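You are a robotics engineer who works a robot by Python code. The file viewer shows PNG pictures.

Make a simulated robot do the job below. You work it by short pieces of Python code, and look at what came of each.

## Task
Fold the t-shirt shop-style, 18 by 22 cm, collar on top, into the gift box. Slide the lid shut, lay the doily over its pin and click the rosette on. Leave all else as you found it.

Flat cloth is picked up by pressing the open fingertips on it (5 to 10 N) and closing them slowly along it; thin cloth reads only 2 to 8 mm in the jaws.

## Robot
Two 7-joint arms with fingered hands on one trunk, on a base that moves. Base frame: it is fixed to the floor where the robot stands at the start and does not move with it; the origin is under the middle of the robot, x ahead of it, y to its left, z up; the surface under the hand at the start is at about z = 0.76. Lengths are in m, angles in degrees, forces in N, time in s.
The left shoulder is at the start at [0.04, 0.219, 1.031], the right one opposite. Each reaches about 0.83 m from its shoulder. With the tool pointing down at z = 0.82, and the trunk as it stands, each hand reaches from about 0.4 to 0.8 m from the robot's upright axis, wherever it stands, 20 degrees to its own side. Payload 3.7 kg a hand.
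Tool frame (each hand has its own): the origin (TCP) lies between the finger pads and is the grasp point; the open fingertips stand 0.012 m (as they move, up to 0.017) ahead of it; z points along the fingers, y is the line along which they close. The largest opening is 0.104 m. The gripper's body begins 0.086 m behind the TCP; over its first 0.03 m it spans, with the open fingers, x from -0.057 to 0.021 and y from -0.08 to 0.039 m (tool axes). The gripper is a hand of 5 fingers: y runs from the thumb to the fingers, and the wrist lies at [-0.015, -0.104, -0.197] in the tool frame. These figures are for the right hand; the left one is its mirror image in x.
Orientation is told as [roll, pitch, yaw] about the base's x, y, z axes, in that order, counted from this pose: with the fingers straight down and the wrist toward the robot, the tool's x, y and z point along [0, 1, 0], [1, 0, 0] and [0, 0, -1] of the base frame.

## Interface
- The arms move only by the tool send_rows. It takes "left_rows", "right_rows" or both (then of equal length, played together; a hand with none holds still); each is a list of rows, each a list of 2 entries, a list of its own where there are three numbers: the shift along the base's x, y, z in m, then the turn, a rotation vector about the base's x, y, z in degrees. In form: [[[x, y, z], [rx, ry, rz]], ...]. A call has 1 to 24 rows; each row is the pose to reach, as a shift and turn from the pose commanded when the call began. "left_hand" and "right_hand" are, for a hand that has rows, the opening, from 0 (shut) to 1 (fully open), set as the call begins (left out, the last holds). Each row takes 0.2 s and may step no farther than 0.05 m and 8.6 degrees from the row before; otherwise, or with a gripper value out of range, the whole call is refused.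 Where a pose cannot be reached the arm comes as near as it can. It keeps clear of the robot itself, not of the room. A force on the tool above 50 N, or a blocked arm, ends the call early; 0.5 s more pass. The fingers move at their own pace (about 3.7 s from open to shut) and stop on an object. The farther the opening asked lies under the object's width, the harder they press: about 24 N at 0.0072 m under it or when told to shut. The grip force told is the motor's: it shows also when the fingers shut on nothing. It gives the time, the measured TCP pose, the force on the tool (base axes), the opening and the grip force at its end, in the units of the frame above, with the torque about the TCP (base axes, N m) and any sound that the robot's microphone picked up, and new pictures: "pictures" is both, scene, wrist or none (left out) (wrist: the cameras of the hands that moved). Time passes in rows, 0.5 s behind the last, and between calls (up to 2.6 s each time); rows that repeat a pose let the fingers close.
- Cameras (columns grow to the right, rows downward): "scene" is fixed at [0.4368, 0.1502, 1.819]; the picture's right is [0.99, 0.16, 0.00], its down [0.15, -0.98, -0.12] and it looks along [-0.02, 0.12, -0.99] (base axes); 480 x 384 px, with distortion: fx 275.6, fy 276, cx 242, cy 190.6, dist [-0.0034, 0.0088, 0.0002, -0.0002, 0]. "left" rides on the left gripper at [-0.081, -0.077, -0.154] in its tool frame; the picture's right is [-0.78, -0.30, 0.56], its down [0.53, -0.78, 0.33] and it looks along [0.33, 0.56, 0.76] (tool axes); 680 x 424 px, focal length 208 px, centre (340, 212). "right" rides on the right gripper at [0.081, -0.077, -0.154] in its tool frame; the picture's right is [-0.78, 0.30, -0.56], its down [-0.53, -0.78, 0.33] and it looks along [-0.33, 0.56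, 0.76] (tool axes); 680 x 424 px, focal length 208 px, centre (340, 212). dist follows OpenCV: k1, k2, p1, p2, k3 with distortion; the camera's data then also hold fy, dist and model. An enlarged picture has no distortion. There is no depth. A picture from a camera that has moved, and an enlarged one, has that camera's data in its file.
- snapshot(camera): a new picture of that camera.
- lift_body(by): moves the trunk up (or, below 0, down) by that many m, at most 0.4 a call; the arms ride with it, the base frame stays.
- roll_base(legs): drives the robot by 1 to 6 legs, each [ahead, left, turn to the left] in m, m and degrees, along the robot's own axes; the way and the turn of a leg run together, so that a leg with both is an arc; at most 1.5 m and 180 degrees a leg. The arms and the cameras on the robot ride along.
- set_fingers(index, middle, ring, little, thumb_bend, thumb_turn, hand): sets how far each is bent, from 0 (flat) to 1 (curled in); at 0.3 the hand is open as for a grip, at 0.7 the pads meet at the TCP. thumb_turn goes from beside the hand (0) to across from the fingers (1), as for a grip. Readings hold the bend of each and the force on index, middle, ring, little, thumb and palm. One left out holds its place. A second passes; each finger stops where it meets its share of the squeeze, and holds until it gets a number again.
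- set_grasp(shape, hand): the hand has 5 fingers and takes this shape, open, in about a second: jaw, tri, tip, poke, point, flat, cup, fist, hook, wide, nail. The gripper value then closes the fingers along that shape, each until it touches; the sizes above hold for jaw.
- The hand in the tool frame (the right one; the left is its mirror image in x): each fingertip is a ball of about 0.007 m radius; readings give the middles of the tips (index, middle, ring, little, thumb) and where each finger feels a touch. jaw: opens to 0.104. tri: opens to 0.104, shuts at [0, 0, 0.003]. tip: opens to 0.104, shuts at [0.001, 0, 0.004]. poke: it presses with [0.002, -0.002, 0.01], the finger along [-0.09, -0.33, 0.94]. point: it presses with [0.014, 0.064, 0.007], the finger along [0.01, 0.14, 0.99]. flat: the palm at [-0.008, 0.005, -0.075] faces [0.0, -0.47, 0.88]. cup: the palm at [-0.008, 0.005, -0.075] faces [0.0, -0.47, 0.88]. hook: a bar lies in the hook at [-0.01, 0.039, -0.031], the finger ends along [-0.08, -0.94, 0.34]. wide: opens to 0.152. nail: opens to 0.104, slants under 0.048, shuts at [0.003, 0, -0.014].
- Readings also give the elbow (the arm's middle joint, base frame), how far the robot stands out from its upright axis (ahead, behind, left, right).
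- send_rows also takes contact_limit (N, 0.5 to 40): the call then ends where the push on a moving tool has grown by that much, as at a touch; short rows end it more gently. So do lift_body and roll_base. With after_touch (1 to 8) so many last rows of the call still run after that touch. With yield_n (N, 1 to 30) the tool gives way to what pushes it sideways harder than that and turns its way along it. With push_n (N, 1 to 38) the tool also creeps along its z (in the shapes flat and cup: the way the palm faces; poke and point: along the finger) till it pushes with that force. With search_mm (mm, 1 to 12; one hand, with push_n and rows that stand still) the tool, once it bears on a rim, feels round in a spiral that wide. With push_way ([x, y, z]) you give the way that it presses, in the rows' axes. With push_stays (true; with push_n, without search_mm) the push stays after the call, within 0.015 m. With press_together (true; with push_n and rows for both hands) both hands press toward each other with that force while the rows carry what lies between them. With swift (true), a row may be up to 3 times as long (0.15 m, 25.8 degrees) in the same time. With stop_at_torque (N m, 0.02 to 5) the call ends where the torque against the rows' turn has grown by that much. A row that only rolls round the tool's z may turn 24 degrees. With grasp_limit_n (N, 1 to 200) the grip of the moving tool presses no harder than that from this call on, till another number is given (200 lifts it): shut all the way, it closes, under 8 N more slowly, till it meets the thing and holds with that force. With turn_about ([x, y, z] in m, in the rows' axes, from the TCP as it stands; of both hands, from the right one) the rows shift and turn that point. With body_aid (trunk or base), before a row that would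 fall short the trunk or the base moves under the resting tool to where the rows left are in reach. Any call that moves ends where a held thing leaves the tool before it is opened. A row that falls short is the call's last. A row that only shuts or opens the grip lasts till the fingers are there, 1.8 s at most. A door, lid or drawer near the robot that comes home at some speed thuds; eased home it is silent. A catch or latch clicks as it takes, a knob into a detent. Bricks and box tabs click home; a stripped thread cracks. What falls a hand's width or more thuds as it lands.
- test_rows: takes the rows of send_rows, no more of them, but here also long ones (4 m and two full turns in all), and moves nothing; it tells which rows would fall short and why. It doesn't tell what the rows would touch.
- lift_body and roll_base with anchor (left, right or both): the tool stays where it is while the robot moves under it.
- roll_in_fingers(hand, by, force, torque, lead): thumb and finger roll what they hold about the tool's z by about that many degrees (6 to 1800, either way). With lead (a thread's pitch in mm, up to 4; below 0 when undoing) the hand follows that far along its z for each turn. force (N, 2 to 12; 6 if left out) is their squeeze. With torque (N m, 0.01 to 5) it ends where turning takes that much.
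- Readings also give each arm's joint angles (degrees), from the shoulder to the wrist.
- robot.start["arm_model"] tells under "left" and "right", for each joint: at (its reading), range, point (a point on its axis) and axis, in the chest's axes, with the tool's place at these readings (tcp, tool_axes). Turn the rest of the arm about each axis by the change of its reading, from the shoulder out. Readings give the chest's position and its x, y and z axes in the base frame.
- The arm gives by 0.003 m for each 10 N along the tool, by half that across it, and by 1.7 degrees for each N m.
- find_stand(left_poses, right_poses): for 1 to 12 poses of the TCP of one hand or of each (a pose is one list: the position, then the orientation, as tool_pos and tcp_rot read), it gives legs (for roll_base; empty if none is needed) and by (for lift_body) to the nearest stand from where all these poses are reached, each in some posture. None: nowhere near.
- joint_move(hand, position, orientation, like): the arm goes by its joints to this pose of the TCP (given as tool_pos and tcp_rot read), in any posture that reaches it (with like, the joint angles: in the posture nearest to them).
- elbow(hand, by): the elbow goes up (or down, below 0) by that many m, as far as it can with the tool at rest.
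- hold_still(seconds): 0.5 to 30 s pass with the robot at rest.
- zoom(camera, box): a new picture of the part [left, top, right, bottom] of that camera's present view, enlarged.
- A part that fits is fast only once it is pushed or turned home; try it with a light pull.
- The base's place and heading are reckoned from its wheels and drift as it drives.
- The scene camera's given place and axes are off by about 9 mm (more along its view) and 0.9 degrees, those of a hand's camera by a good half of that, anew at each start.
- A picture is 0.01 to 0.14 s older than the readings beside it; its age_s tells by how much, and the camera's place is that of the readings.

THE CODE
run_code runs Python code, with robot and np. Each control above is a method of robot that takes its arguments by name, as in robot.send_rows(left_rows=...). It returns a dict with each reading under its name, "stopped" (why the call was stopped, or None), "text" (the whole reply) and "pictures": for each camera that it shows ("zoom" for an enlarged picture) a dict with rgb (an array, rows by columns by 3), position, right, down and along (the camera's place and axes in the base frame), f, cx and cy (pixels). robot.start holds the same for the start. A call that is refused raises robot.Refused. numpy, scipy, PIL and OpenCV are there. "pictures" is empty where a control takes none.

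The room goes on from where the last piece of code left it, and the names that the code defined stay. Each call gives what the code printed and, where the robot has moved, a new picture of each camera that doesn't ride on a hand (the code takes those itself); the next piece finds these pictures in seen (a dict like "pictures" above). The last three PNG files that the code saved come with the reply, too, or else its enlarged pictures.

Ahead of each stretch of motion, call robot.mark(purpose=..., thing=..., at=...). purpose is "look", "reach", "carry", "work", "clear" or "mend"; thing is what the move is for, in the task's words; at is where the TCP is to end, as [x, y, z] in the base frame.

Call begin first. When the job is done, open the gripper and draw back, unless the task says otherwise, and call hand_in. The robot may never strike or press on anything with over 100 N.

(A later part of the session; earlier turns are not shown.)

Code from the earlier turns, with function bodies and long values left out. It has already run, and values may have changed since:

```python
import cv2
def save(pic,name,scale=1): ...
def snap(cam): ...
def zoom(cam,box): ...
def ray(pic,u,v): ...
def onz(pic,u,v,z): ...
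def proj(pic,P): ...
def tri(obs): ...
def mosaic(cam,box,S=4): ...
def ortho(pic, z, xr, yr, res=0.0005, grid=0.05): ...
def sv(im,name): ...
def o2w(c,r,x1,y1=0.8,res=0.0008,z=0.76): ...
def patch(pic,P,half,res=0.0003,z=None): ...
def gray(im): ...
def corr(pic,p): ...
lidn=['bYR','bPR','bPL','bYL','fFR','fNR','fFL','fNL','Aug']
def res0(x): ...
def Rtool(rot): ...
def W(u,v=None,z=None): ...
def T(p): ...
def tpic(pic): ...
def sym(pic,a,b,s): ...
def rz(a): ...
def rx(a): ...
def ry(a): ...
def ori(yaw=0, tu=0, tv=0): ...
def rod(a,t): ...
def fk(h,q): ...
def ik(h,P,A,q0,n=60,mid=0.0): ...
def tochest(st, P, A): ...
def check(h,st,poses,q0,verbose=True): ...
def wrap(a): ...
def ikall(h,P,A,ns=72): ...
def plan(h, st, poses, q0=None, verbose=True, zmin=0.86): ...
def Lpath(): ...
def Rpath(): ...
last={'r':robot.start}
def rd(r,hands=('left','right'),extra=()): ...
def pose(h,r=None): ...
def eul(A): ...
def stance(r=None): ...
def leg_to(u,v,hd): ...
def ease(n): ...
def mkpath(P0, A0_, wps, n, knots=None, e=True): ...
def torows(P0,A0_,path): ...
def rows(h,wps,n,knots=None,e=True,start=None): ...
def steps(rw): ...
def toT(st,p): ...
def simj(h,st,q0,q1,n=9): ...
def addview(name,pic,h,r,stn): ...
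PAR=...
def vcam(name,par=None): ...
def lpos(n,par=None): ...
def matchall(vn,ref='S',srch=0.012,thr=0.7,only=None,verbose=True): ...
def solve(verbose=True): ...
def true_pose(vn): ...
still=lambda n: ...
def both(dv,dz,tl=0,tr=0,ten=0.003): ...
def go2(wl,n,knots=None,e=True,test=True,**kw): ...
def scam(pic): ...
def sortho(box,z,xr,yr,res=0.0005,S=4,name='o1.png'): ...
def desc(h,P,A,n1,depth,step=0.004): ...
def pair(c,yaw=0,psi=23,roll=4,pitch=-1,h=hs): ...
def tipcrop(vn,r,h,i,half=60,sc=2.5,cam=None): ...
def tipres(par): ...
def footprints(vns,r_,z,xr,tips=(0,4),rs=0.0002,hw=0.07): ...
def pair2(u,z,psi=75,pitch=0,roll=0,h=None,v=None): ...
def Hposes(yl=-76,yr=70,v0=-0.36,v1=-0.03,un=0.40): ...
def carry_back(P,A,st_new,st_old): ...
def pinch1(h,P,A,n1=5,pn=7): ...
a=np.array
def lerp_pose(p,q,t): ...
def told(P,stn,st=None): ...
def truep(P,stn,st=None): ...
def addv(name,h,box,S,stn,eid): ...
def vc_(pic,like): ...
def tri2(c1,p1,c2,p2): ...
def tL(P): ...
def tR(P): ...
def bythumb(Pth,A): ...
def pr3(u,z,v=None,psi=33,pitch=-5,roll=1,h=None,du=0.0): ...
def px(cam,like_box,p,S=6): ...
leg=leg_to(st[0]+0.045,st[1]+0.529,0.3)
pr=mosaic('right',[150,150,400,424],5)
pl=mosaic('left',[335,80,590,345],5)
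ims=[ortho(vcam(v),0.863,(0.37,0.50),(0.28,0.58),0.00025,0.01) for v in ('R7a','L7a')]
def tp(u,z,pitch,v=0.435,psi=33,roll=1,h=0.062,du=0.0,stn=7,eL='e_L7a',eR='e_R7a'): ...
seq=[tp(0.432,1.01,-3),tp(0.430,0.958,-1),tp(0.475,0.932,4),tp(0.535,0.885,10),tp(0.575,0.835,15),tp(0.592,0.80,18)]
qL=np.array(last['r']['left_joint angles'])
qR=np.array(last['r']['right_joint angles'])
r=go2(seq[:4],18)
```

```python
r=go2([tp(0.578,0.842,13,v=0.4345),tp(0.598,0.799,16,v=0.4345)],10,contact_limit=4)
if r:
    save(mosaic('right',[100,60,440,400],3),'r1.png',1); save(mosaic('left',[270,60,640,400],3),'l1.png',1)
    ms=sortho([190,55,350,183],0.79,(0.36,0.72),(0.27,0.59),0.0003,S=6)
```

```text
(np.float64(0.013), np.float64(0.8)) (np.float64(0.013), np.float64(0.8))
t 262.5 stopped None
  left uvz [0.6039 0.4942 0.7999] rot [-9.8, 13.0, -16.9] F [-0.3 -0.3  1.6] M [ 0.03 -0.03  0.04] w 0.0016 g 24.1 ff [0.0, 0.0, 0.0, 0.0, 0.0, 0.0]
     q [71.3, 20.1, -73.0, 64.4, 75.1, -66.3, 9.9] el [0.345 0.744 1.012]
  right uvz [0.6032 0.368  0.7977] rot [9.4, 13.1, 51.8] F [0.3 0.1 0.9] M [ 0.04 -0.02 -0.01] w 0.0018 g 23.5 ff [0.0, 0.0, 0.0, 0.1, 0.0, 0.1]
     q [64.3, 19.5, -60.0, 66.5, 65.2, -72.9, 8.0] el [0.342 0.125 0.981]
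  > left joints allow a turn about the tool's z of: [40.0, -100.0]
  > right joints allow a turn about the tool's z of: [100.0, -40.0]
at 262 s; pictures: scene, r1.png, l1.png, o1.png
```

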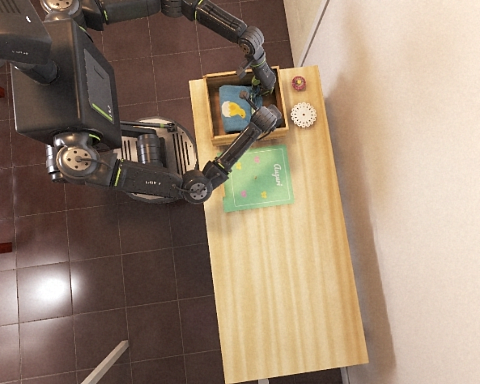

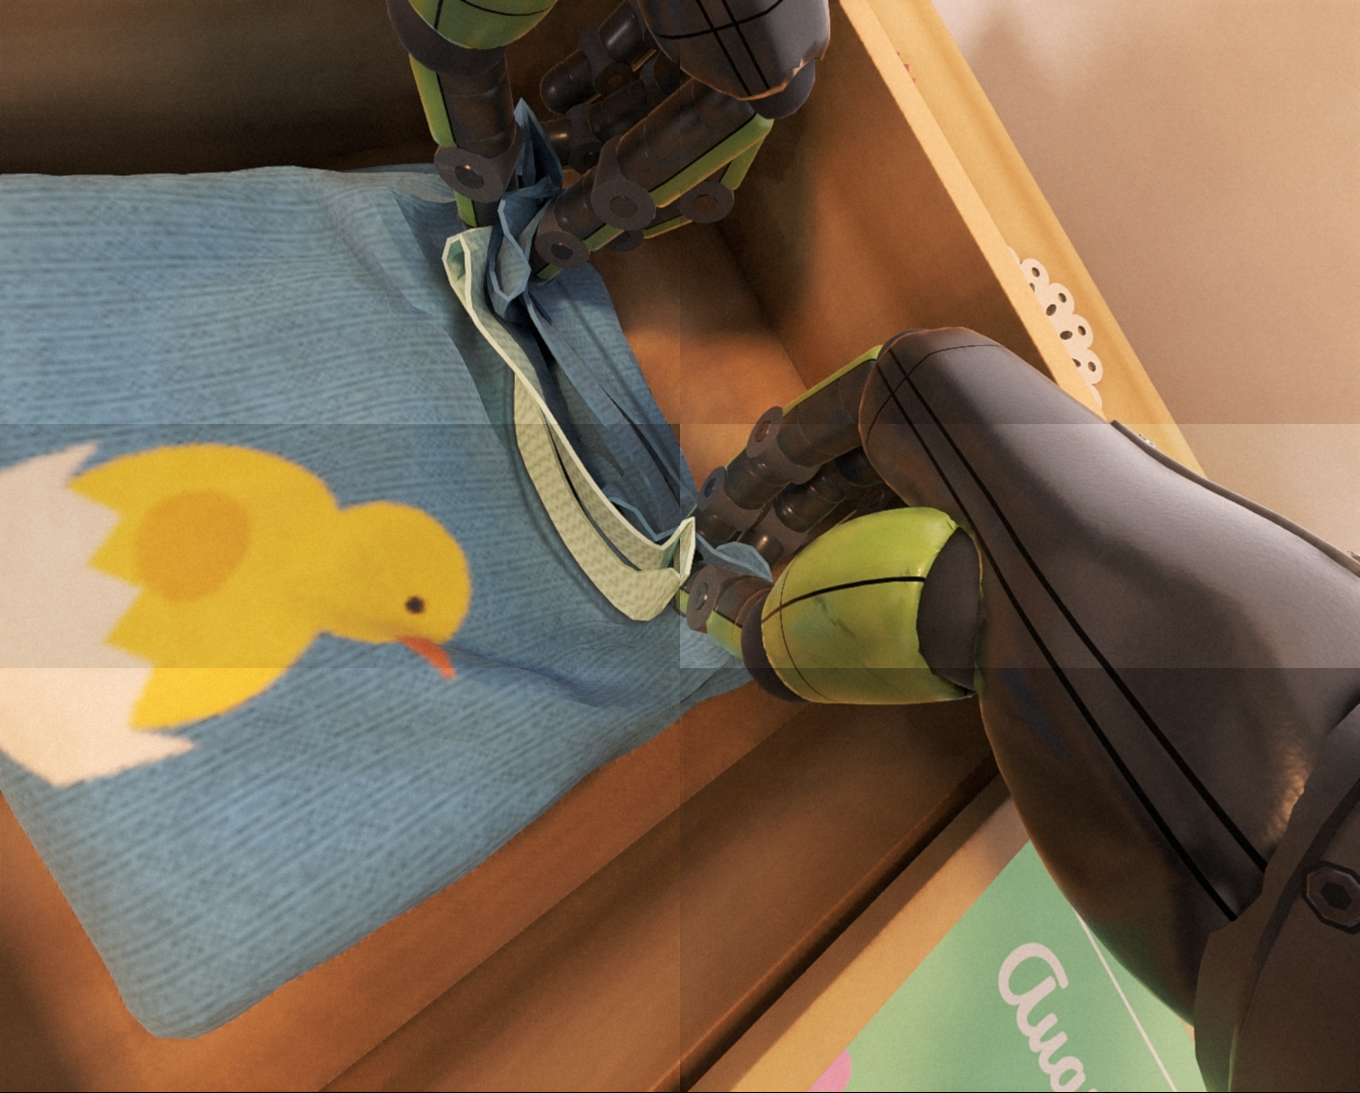

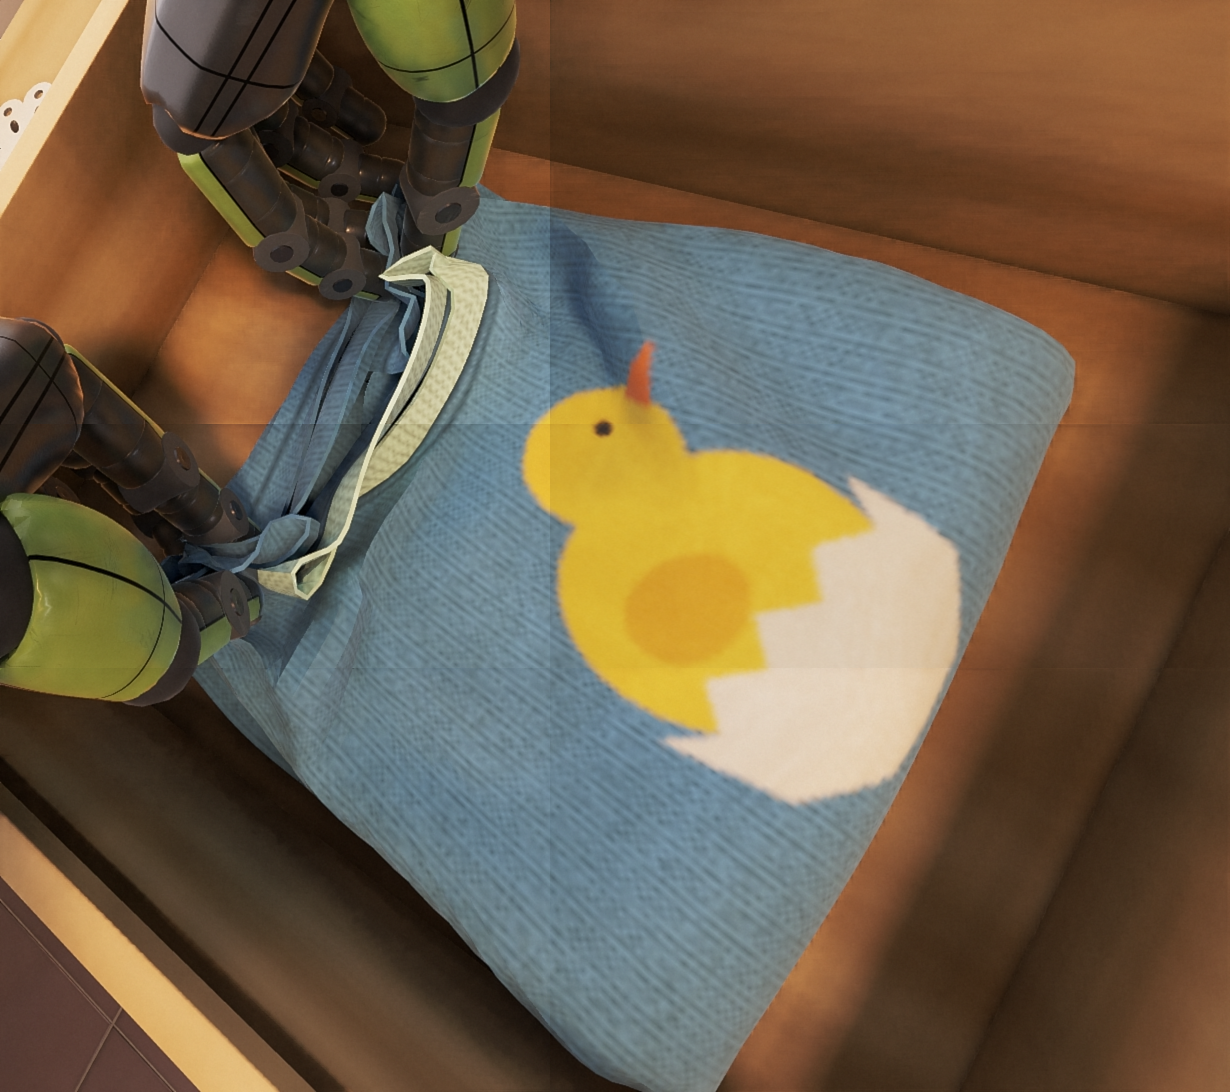

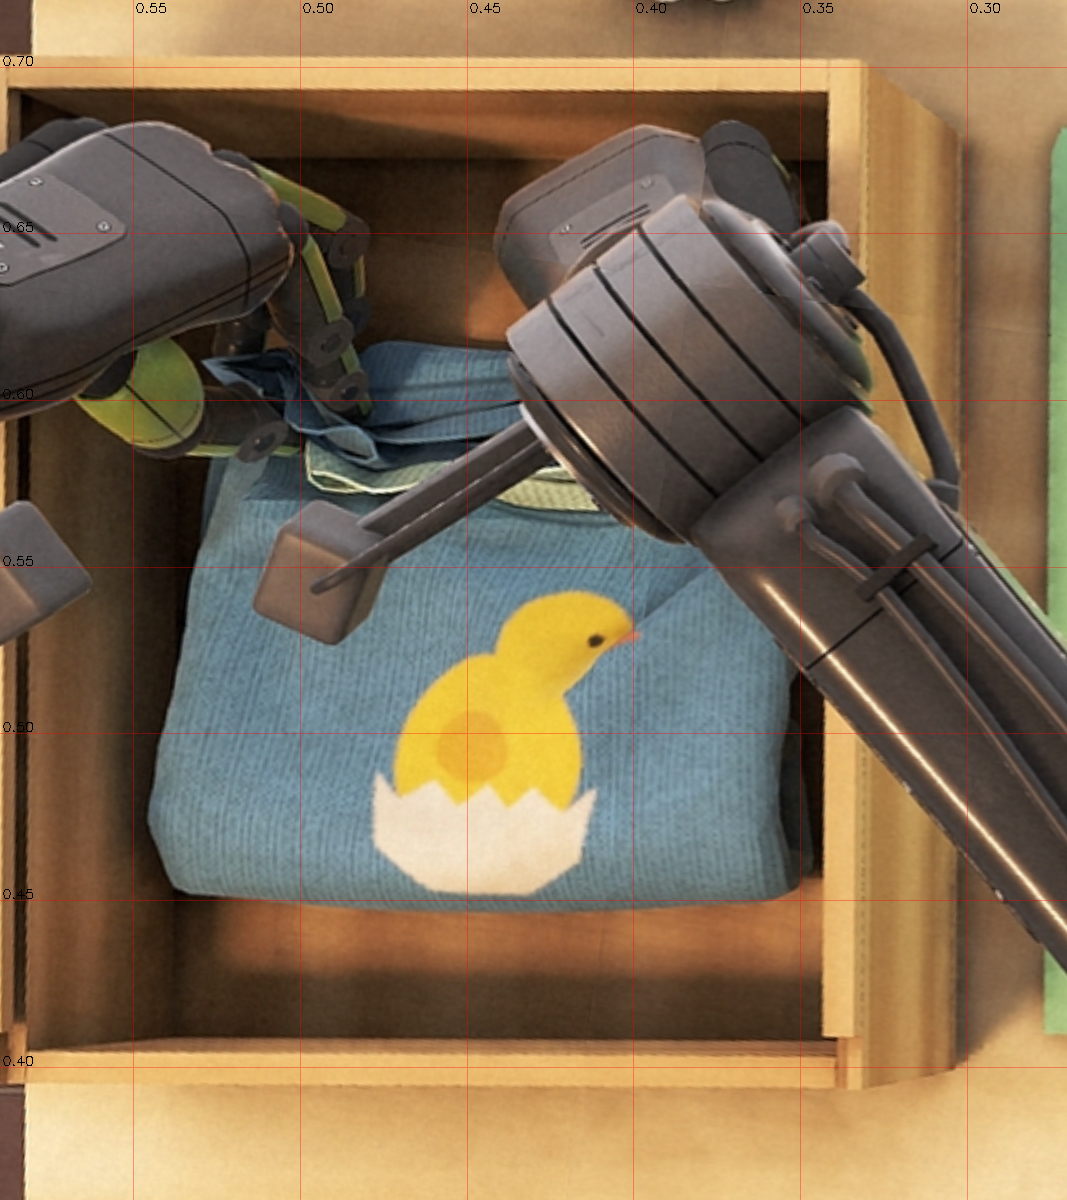

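```python
robot.mark(purpose='clear',thing='t-shirt',at=list(W(0.60,0.4345,0.84)))
wl=[tp(0.602,0.815,10,v=0.4345),tp(0.604,0.842,0,v=0.4345)]
lr=still(3)+rows('left',[w[0] for w in wl],6); rr=still(3)+rows('right',[w[1] for w in wl],6); print(steps(lr))
r=rd(robot.send_rows(left_rows=lr,right_rows=rr,left_hand=0.24,right_hand=0.24))
mr=mosaic('right',[100,60,440,400],3); ml=mosaic('left',[270,60,640,400],3); save(mr,'r1.png',1); save(ml,'l1.png',1)
ms=sortho([190,55,350,183],0.79,(0.36,0.72),(0.27,0.59),0.0003,S=6)
```

```text
(np.float64(0.009), np.float64(3.3))
t 265.8 stopped None
  left uvz [0.6096 0.4935 0.8425] rot [-1.1, -0.4, -15.6] F [-0.3 -0.2  0.2] M [ 0.04 -0.02  0.03] w 0.0258 g 0.0 ff [0.0, 0.1, 0.0, 0.0, 0.0, 0.0]
     q [73.0, 28.0, -75.6, 83.1, 61.6, -58.6, 22.7] el [0.332 0.784 1.025]
  right uvz [0.6076 0.3678 0.8406] rot [1.1, -0.4, 50.4] F [ 0.3 -0.4 -0.1] M [0.04 0.02 0.04] w 0.0246 g 0.0 ff [0.0, 0.0, 0.0, 0.0, 0.0, 0.1]
     q [63.3, 27.1, -61.1, 85.1, 54.5, -66.4, 17.9] el [0.328 0.085 0.983]
  > left joints allow a turn about the tool's z of: [70.0, -120.0]
  > right joints allow a turn about the tool's z of: [130.0, -80.0]
at 266 s; pictures: scene, r1.png, l1.png, o1.png
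```

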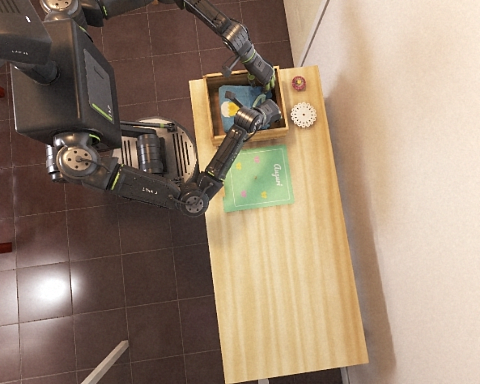

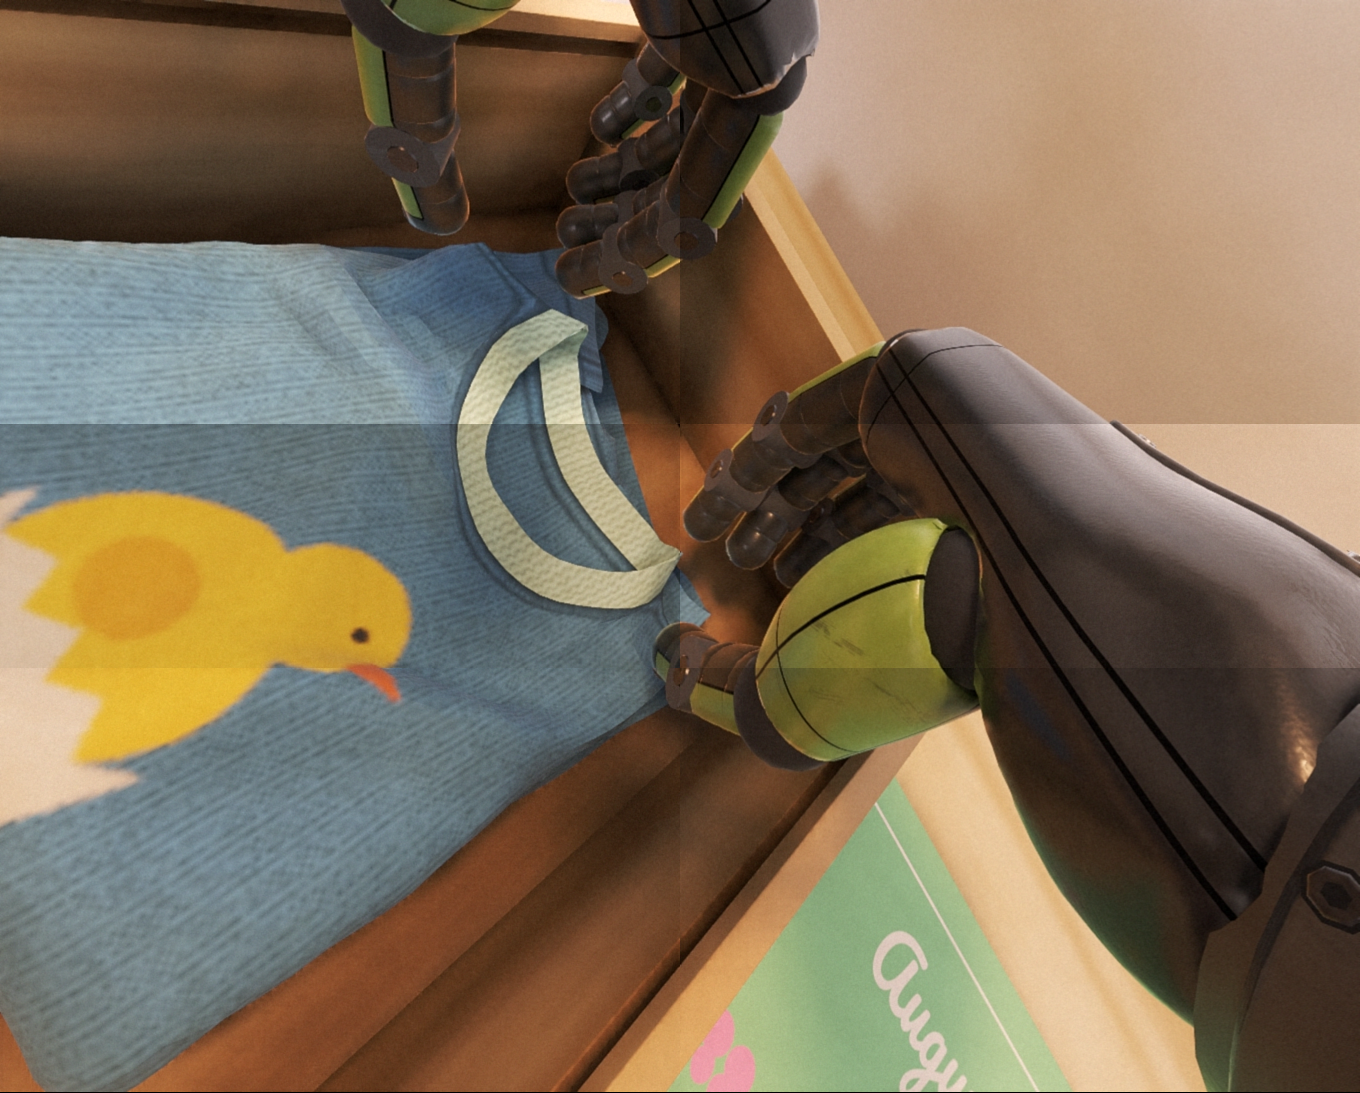

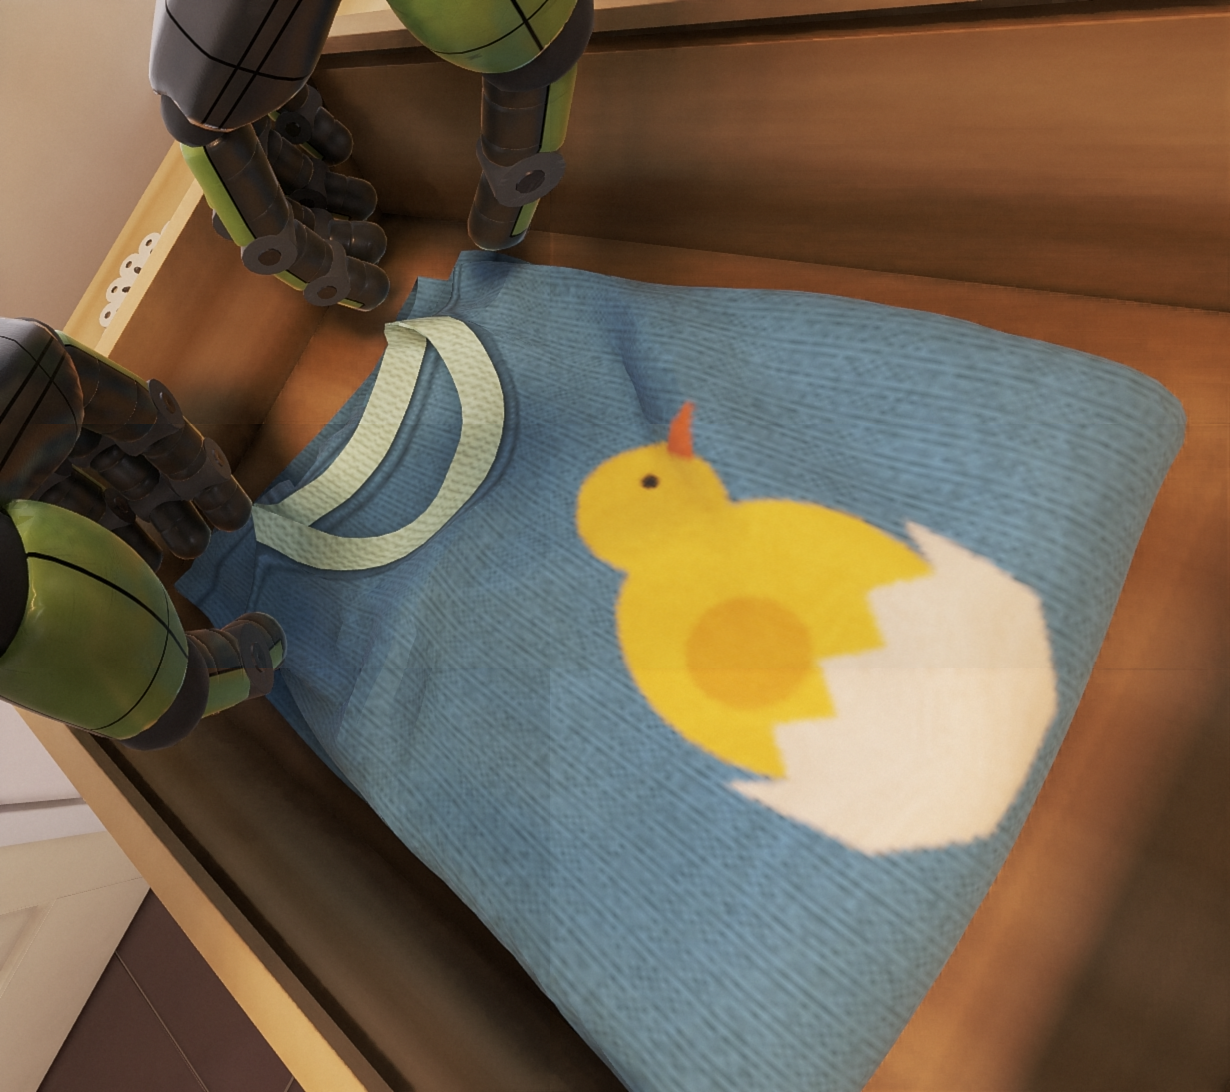

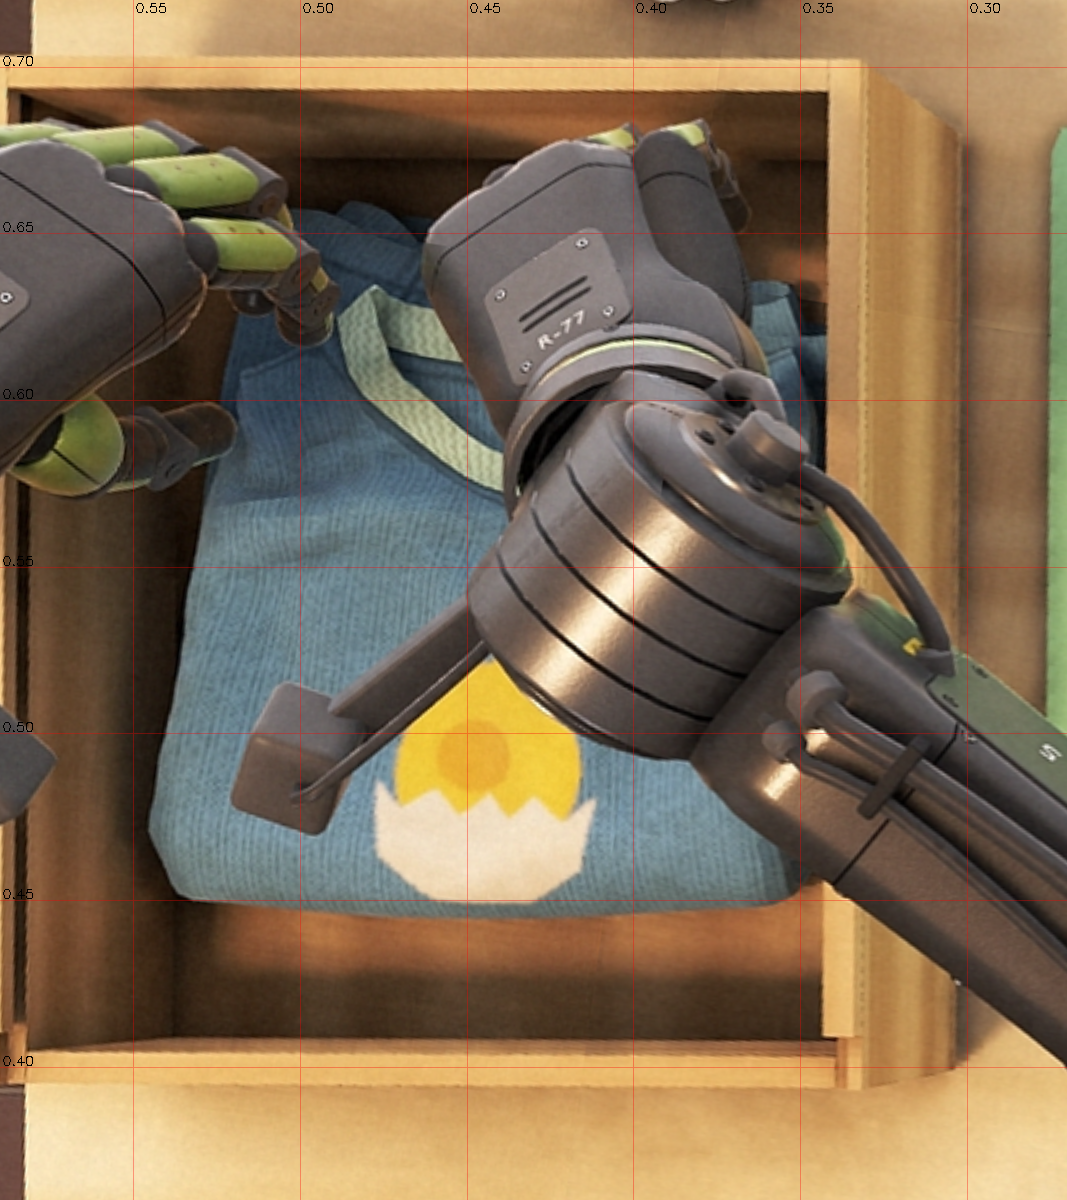

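```python
r=last['r']
def vnow(pic,h,stn,eid):
    V=dict(pic=tpic(pic),h=h,stn=stn,pose=pose(h),st=stance(),eid=eid); return vcam(V)
cr=vnow(mr,'right',7,'R7a'); cl=vnow(ml,'left',7,'L7a')
for n,p,q in [('eye',(361,635),(650,481)),('beak',(399,701),(692,403)),('wing',(137,587),(749,653)),('shell R tip',(137,775),(908,522)),('shell L tip',(38,490),(730,783)),
              ('collar R tip',(680,550),(386,324)),('collar L tip',(586,326),(252,505)),('collar front',(474,480),(440,530)),('hem R corner',(710,610),(418,277))]:
    P,e=tri2(cr,p,cl,q); print(n,np.round(P,4),round(e,4))
# dense stereo by plane sweep
mR=mosaic('right',[20,40,400,424],4); mL=mosaic('left',[290,40,680,424],4)
cr=vnow(mR,'right',7,'R7a'); cl=vnow(mL,'left',7,'L7a')
def sweep(c1,c2,xr,yr,zs,res=0.0005,win=21):
    best=None
    import scipy.ndimage as ndi
    def og(c,z):
        xs=np.arange(xr[1],xr[0],-res); ys=np.arange(yr[1],yr[0],-res); X,Y=np.meshgrid(xs,ys,indexing='ij')
        D=np.stack([X,Y,np.full_like(X,z)],-1)-c['position']; zz=D@c['along']
        U=(c['f']*(D@c['right'])/zz+c['cx']).astype(np.float32); V=(c['f']*(D@c['down'])/zz+c['cy']).astype(np.float32)
        g=cv2.remap(c['_g'],U,V,cv2.INTER_LINEAR); return g-ndi.gaussian_filter(g,3)
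    for c in (c1,c2): c['_g']=cv2.GaussianBlur(np.log(c['rgb'].astype(np.float32).mean(2)+10),(0,0),1.0)
    S=[]
    for z in zs:
        A_=og(c1,z);B_=og(c2,z); f=lambda x:ndi.uniform_filter(x,win)
        S.append(f(A_*B_)/np.sqrt(f(A_*A_)*f(B_*B_)+1e-12))
    S=np.array(S); return np.array(zs)[S.argmax(0)],S.max(0)
Zm,Sm=sweep(cr,cl,(0.42,0.68),(0.32,0.55),np.arange(0.764,0.84,0.001),win=31)
for i in range(20,520,30): print('%.3f'%(0.68-i*0.0005),' '.join(('%3d'%round((Zm[i,j]-0.768)*1000) if Sm[i,j]>0.35 else '  .') for j in range(20,460,30)))
```

```text
eye [0.5304 0.4103 0.7778] 0.0001
beak [0.5289 0.3884 0.7903] 0.0006
wing [0.4929 0.4466 0.784 ] 0.0005
shell R tip [0.4791 0.4048 0.7932] 0.001
shell L tip [0.4854 0.4777 0.7849] 0.0003
collar R tip [0.6426 0.3806 0.7743] 0.0024
collar L tip [0.6415 0.4756 0.7969] 0.0025
collar front [0.5922 0.4469 0.745 ] 0.0039
hem R corner [0.6466 0.3514 0.7646] 0.0032
0.670   .   .   .  26  26   .   .   .   .   .   .   .   .   .   .
0.655   .   3   .   .   .   .   .   .   .   .   .   .   .   .   .
0.640   .   .   .   .   .  -4   .   .   .   .   .  -1   .   .   .
0.625   .   .   .  24  26  -4   .   .  31  31   .   .   .   .   .
0.610   .   .   .   .   .   .   .   .  30  23   6   7   .   .   .
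0.595   1   .   .   .  -3  -4   .   .  33   4   4   7   .   0   .
0.580   .   .   .  -1   .   .  -4   .  17   4   2   0  -1   2  -2
0.565   8   .   .   .   .   .   .   .   2   8  -1  -1   .  36   .
0.550  13  -3   .  14  11  12   .   .   5   3   2   2   .  39   .
0.535  14   .  13  14  10  10  14  14   9   9   .  21  -2  38   .
0.520  18   .  14  13  11   9  13  16  13   .   1  19  19  36   .
0.505  21  26  17  14  12  10  12   .  25  26   .  19  21  36  52
0.490  22  26   .  18  16  14  55  59   .   .  21  -4   .  40   .
0.475   .  26  24  23  20  15  15  59  28  22  22  -3  -3  13   .
0.460  43  -3   0  -1  21  24  35  33  11   .   .   .   .  70   .
0.445   8   .   .   .   .   .   .   .   5   .   .   .  51  34   .
0.430   .   .   .   .   .   .   .   .   .   .   .   .  15  -3   .
at 266 s; pictures: 812_zoom.png, 813_zoom.png, 814_zoom.png
```

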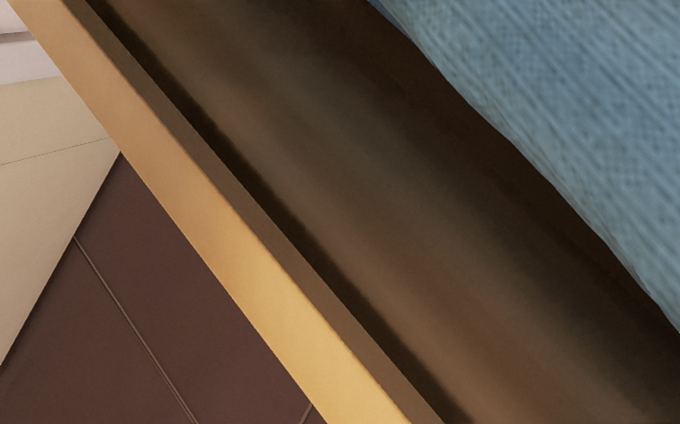

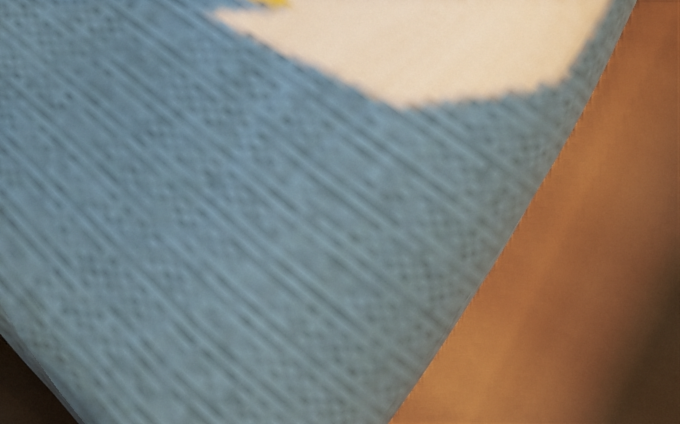

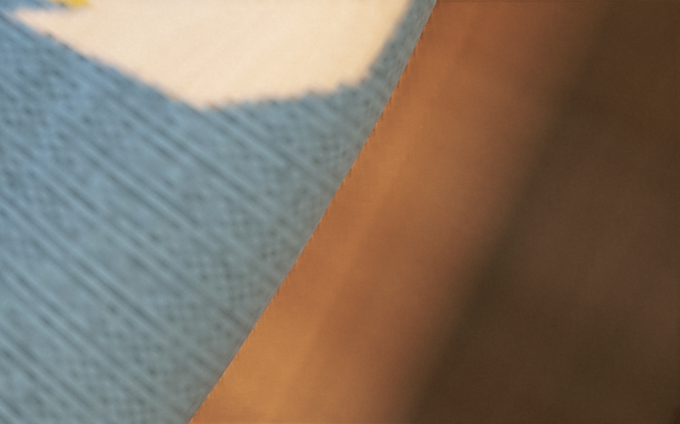

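```python
PL,AL=pose('left'); PR,AR=pose('right')
robot.mark(purpose='reach',thing='lid',at=list(W(0.411,0.163,0.778)))
lw=[(PL+[-0.015,0.002,0.06],AL),(a([0.53,0.57,0.955]),ori(-34,-3,0)),(a([0.46,0.66,0.96]),ori(-35,-5,0))]
rw=[(PR+[-0.015,0.0,0.06],AR),(a([0.52,0.275,0.935]),ori(18,0,0)),(told((0.412,0.163,0.86),7),ori(0.5,0,0))]
lr=rows('left',lw,16,knots=[0,0.25,0.62,1]); rr=rows('right',rw,16,knots=[0,0.25,0.6,1]); print(steps(lr),steps(rr))
t=robot.test_rows(left_rows=lr,right_rows=rr)['text']; print(t[:100])
if 'every row is in reach' in t:
    r=rd(robot.send_rows(left_rows=lr,right_rows=rr,right_hand=0.36))
    ms=sortho([190,55,350,183],0.79,(0.36,0.72),(0.27,0.59),0.0003,S=6)
    save(snap('right'),'r1.png',2); save(snap('left'),'l1.png',2)
```

```text
(np.float64(0.028), np.float64(1.1)) (np.float64(0.034), np.float64(4.5))
every row is in reach
left fingertips at the last pose, as now bent (base frame): [[0.265, 0.754, 0.
t 269.6 stopped None
  left uvz [0.4596 0.6595 0.9599] rot [2.9, -4.4, -18.1] F [-0.3 -0.2  0. ] M [ 0.02 -0.04  0.04] w 0.0258 g 0.0 ff [0.0, 0.1, 0.0, 0.0, 0.1, 0.0]
     q [76.1, 70.7, -64.1, 124.0, 78.6, -64.1, 17.6] el [0.172 0.944 1.082]
  right uvz [0.4188 0.1587 0.8602] rot [0.2, -0.1, 17.5] F [ 0.2 -0.3 -0.2] M [0.03 0.   0.03] w 0.0368 g 0.0 ff [0.0, 0.0, 0.1, 0.0, 0.0, 0.0]
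     q [44.1, 76.3, -51.1, 136.6, 47.0, -73.0, 60.8] el [ 0.139 -0.094  1.047]
  > left joints allow a turn about the tool's z of: [190.0, -140.0]
  > right joints allow a turn about the tool's z of: [100.0, -230.0]
at 270 s; pictures: scene, o1.png, r1.png, l1.png
```

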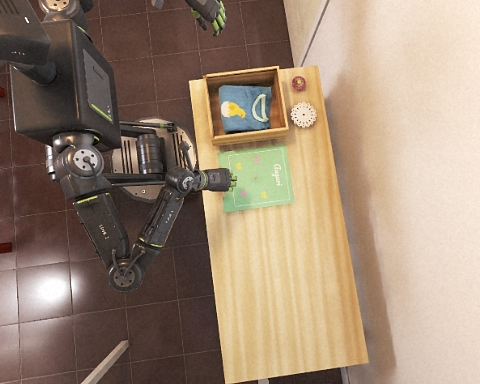

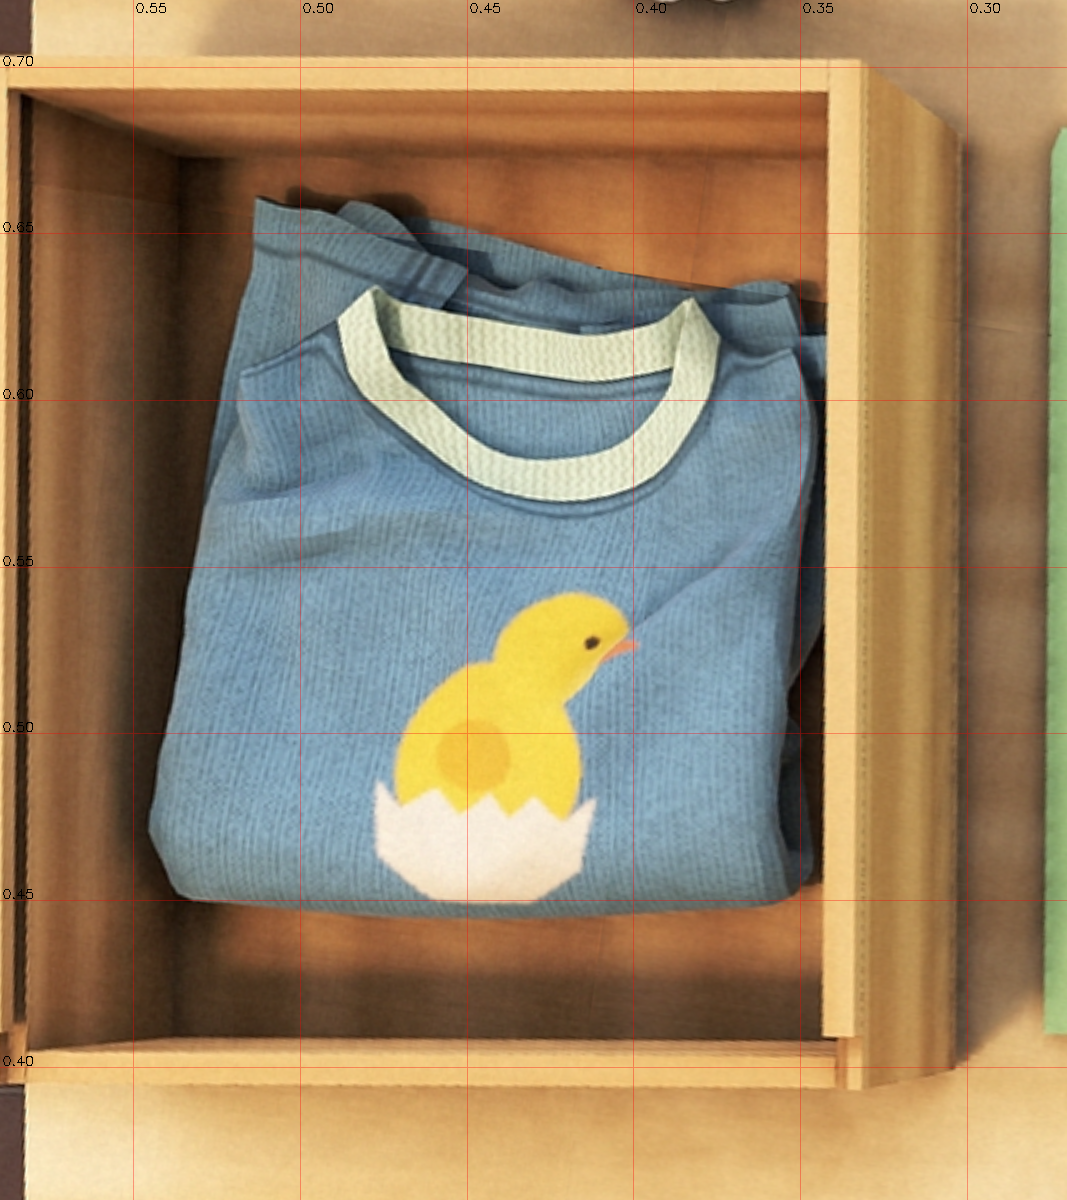

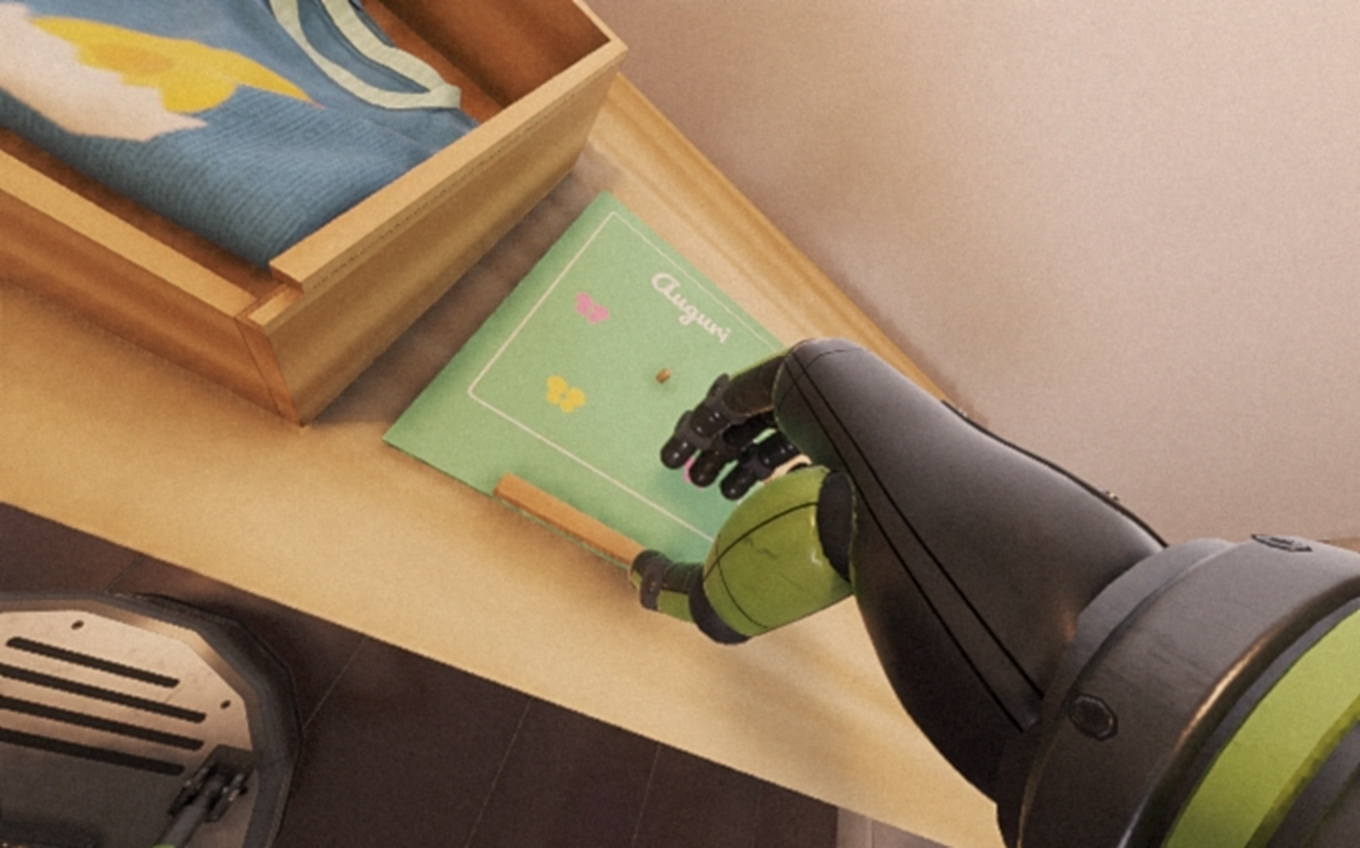

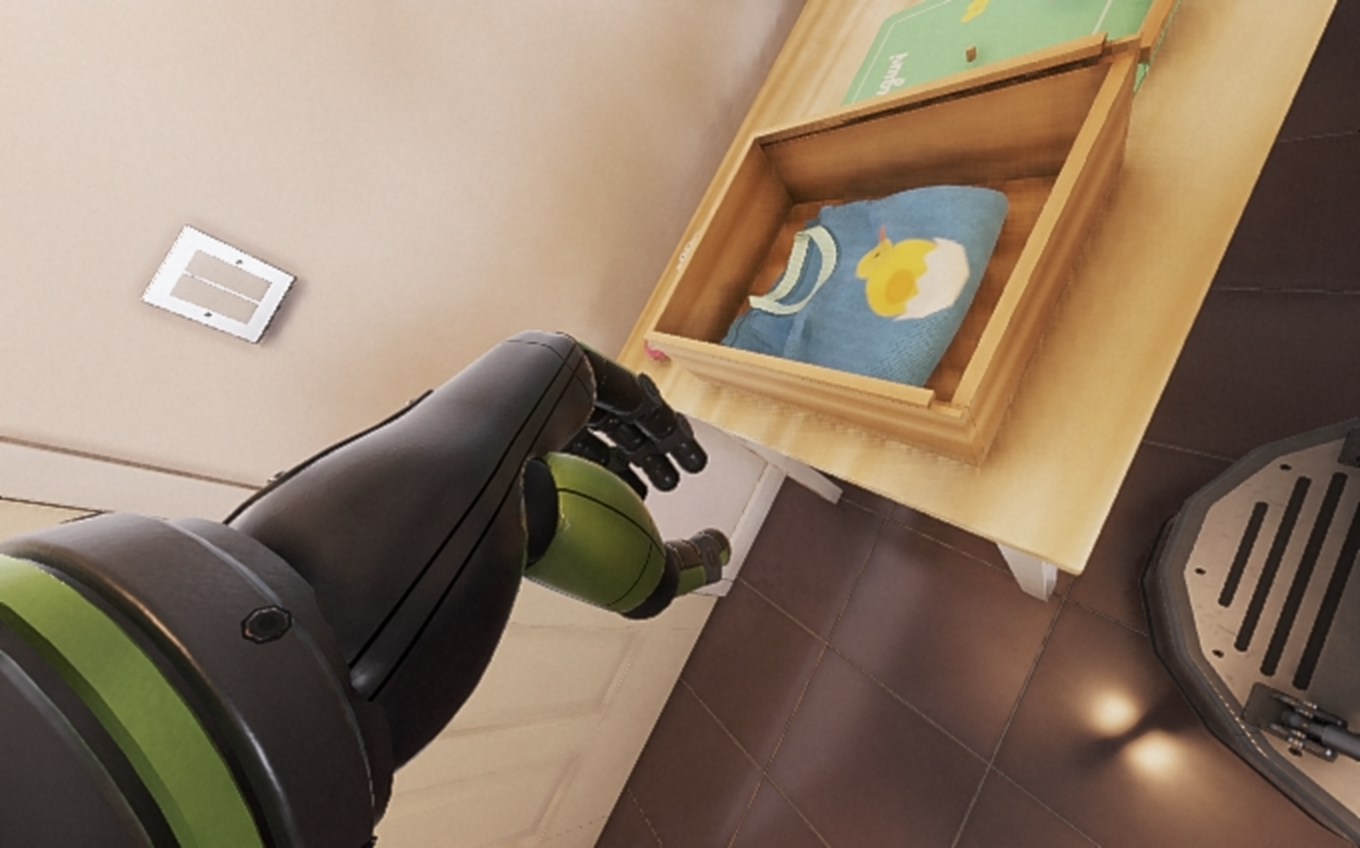

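```python
r=last['r']
mR=mosaic('right',[0,0,400,300],4); addview('R7b',mR,'right',r,7)
mL=mosaic('left',[320,0,600,240],5); addview('L7b',mL,'left',r,7)
matchall('R7b',only=lidn,srch=0.01,thr=0.85); matchall('L7b',only=lidn,srch=0.01,thr=0.85); solve(False); print(PAR['d7'],PAR['e_R7b'],PAR.get('e_L7b'))
cR=vcam('R7b'); cL=vcam('L7b'); cS=ms
ims=[ortho(c,0.795,(0.42,0.68),(0.32,0.56),0.0004,0.02) for c in (cS,cL,cR)]
sv(np.hstack([im[:648,:598] for im in ims]),'o1.png')
save(mosaic('left',[345,80,520,205],6),'l2.png',1); save(mosaic('right',[0,0,250,150],4),'r2.png',1)
```

```text
R7b [('bPL', 0.96, [-1.2, 2.3]), ('bYL', 0.95, [-1.2, 2.0]), ('fNL', 0.87, [-1.5, 2.3]), ('Aug', 0.9, [-1.0, 2.3])]
L7b []
[-0.0041  0.0073 -0.0083] [ 0.0008 -0.0011 -0.0003 -0.0002 -0.0001 -0.0009] [0. 0. 0. 0. 0. 0.]
at 270 s; pictures: o1.png, l2.png, r2.png
```

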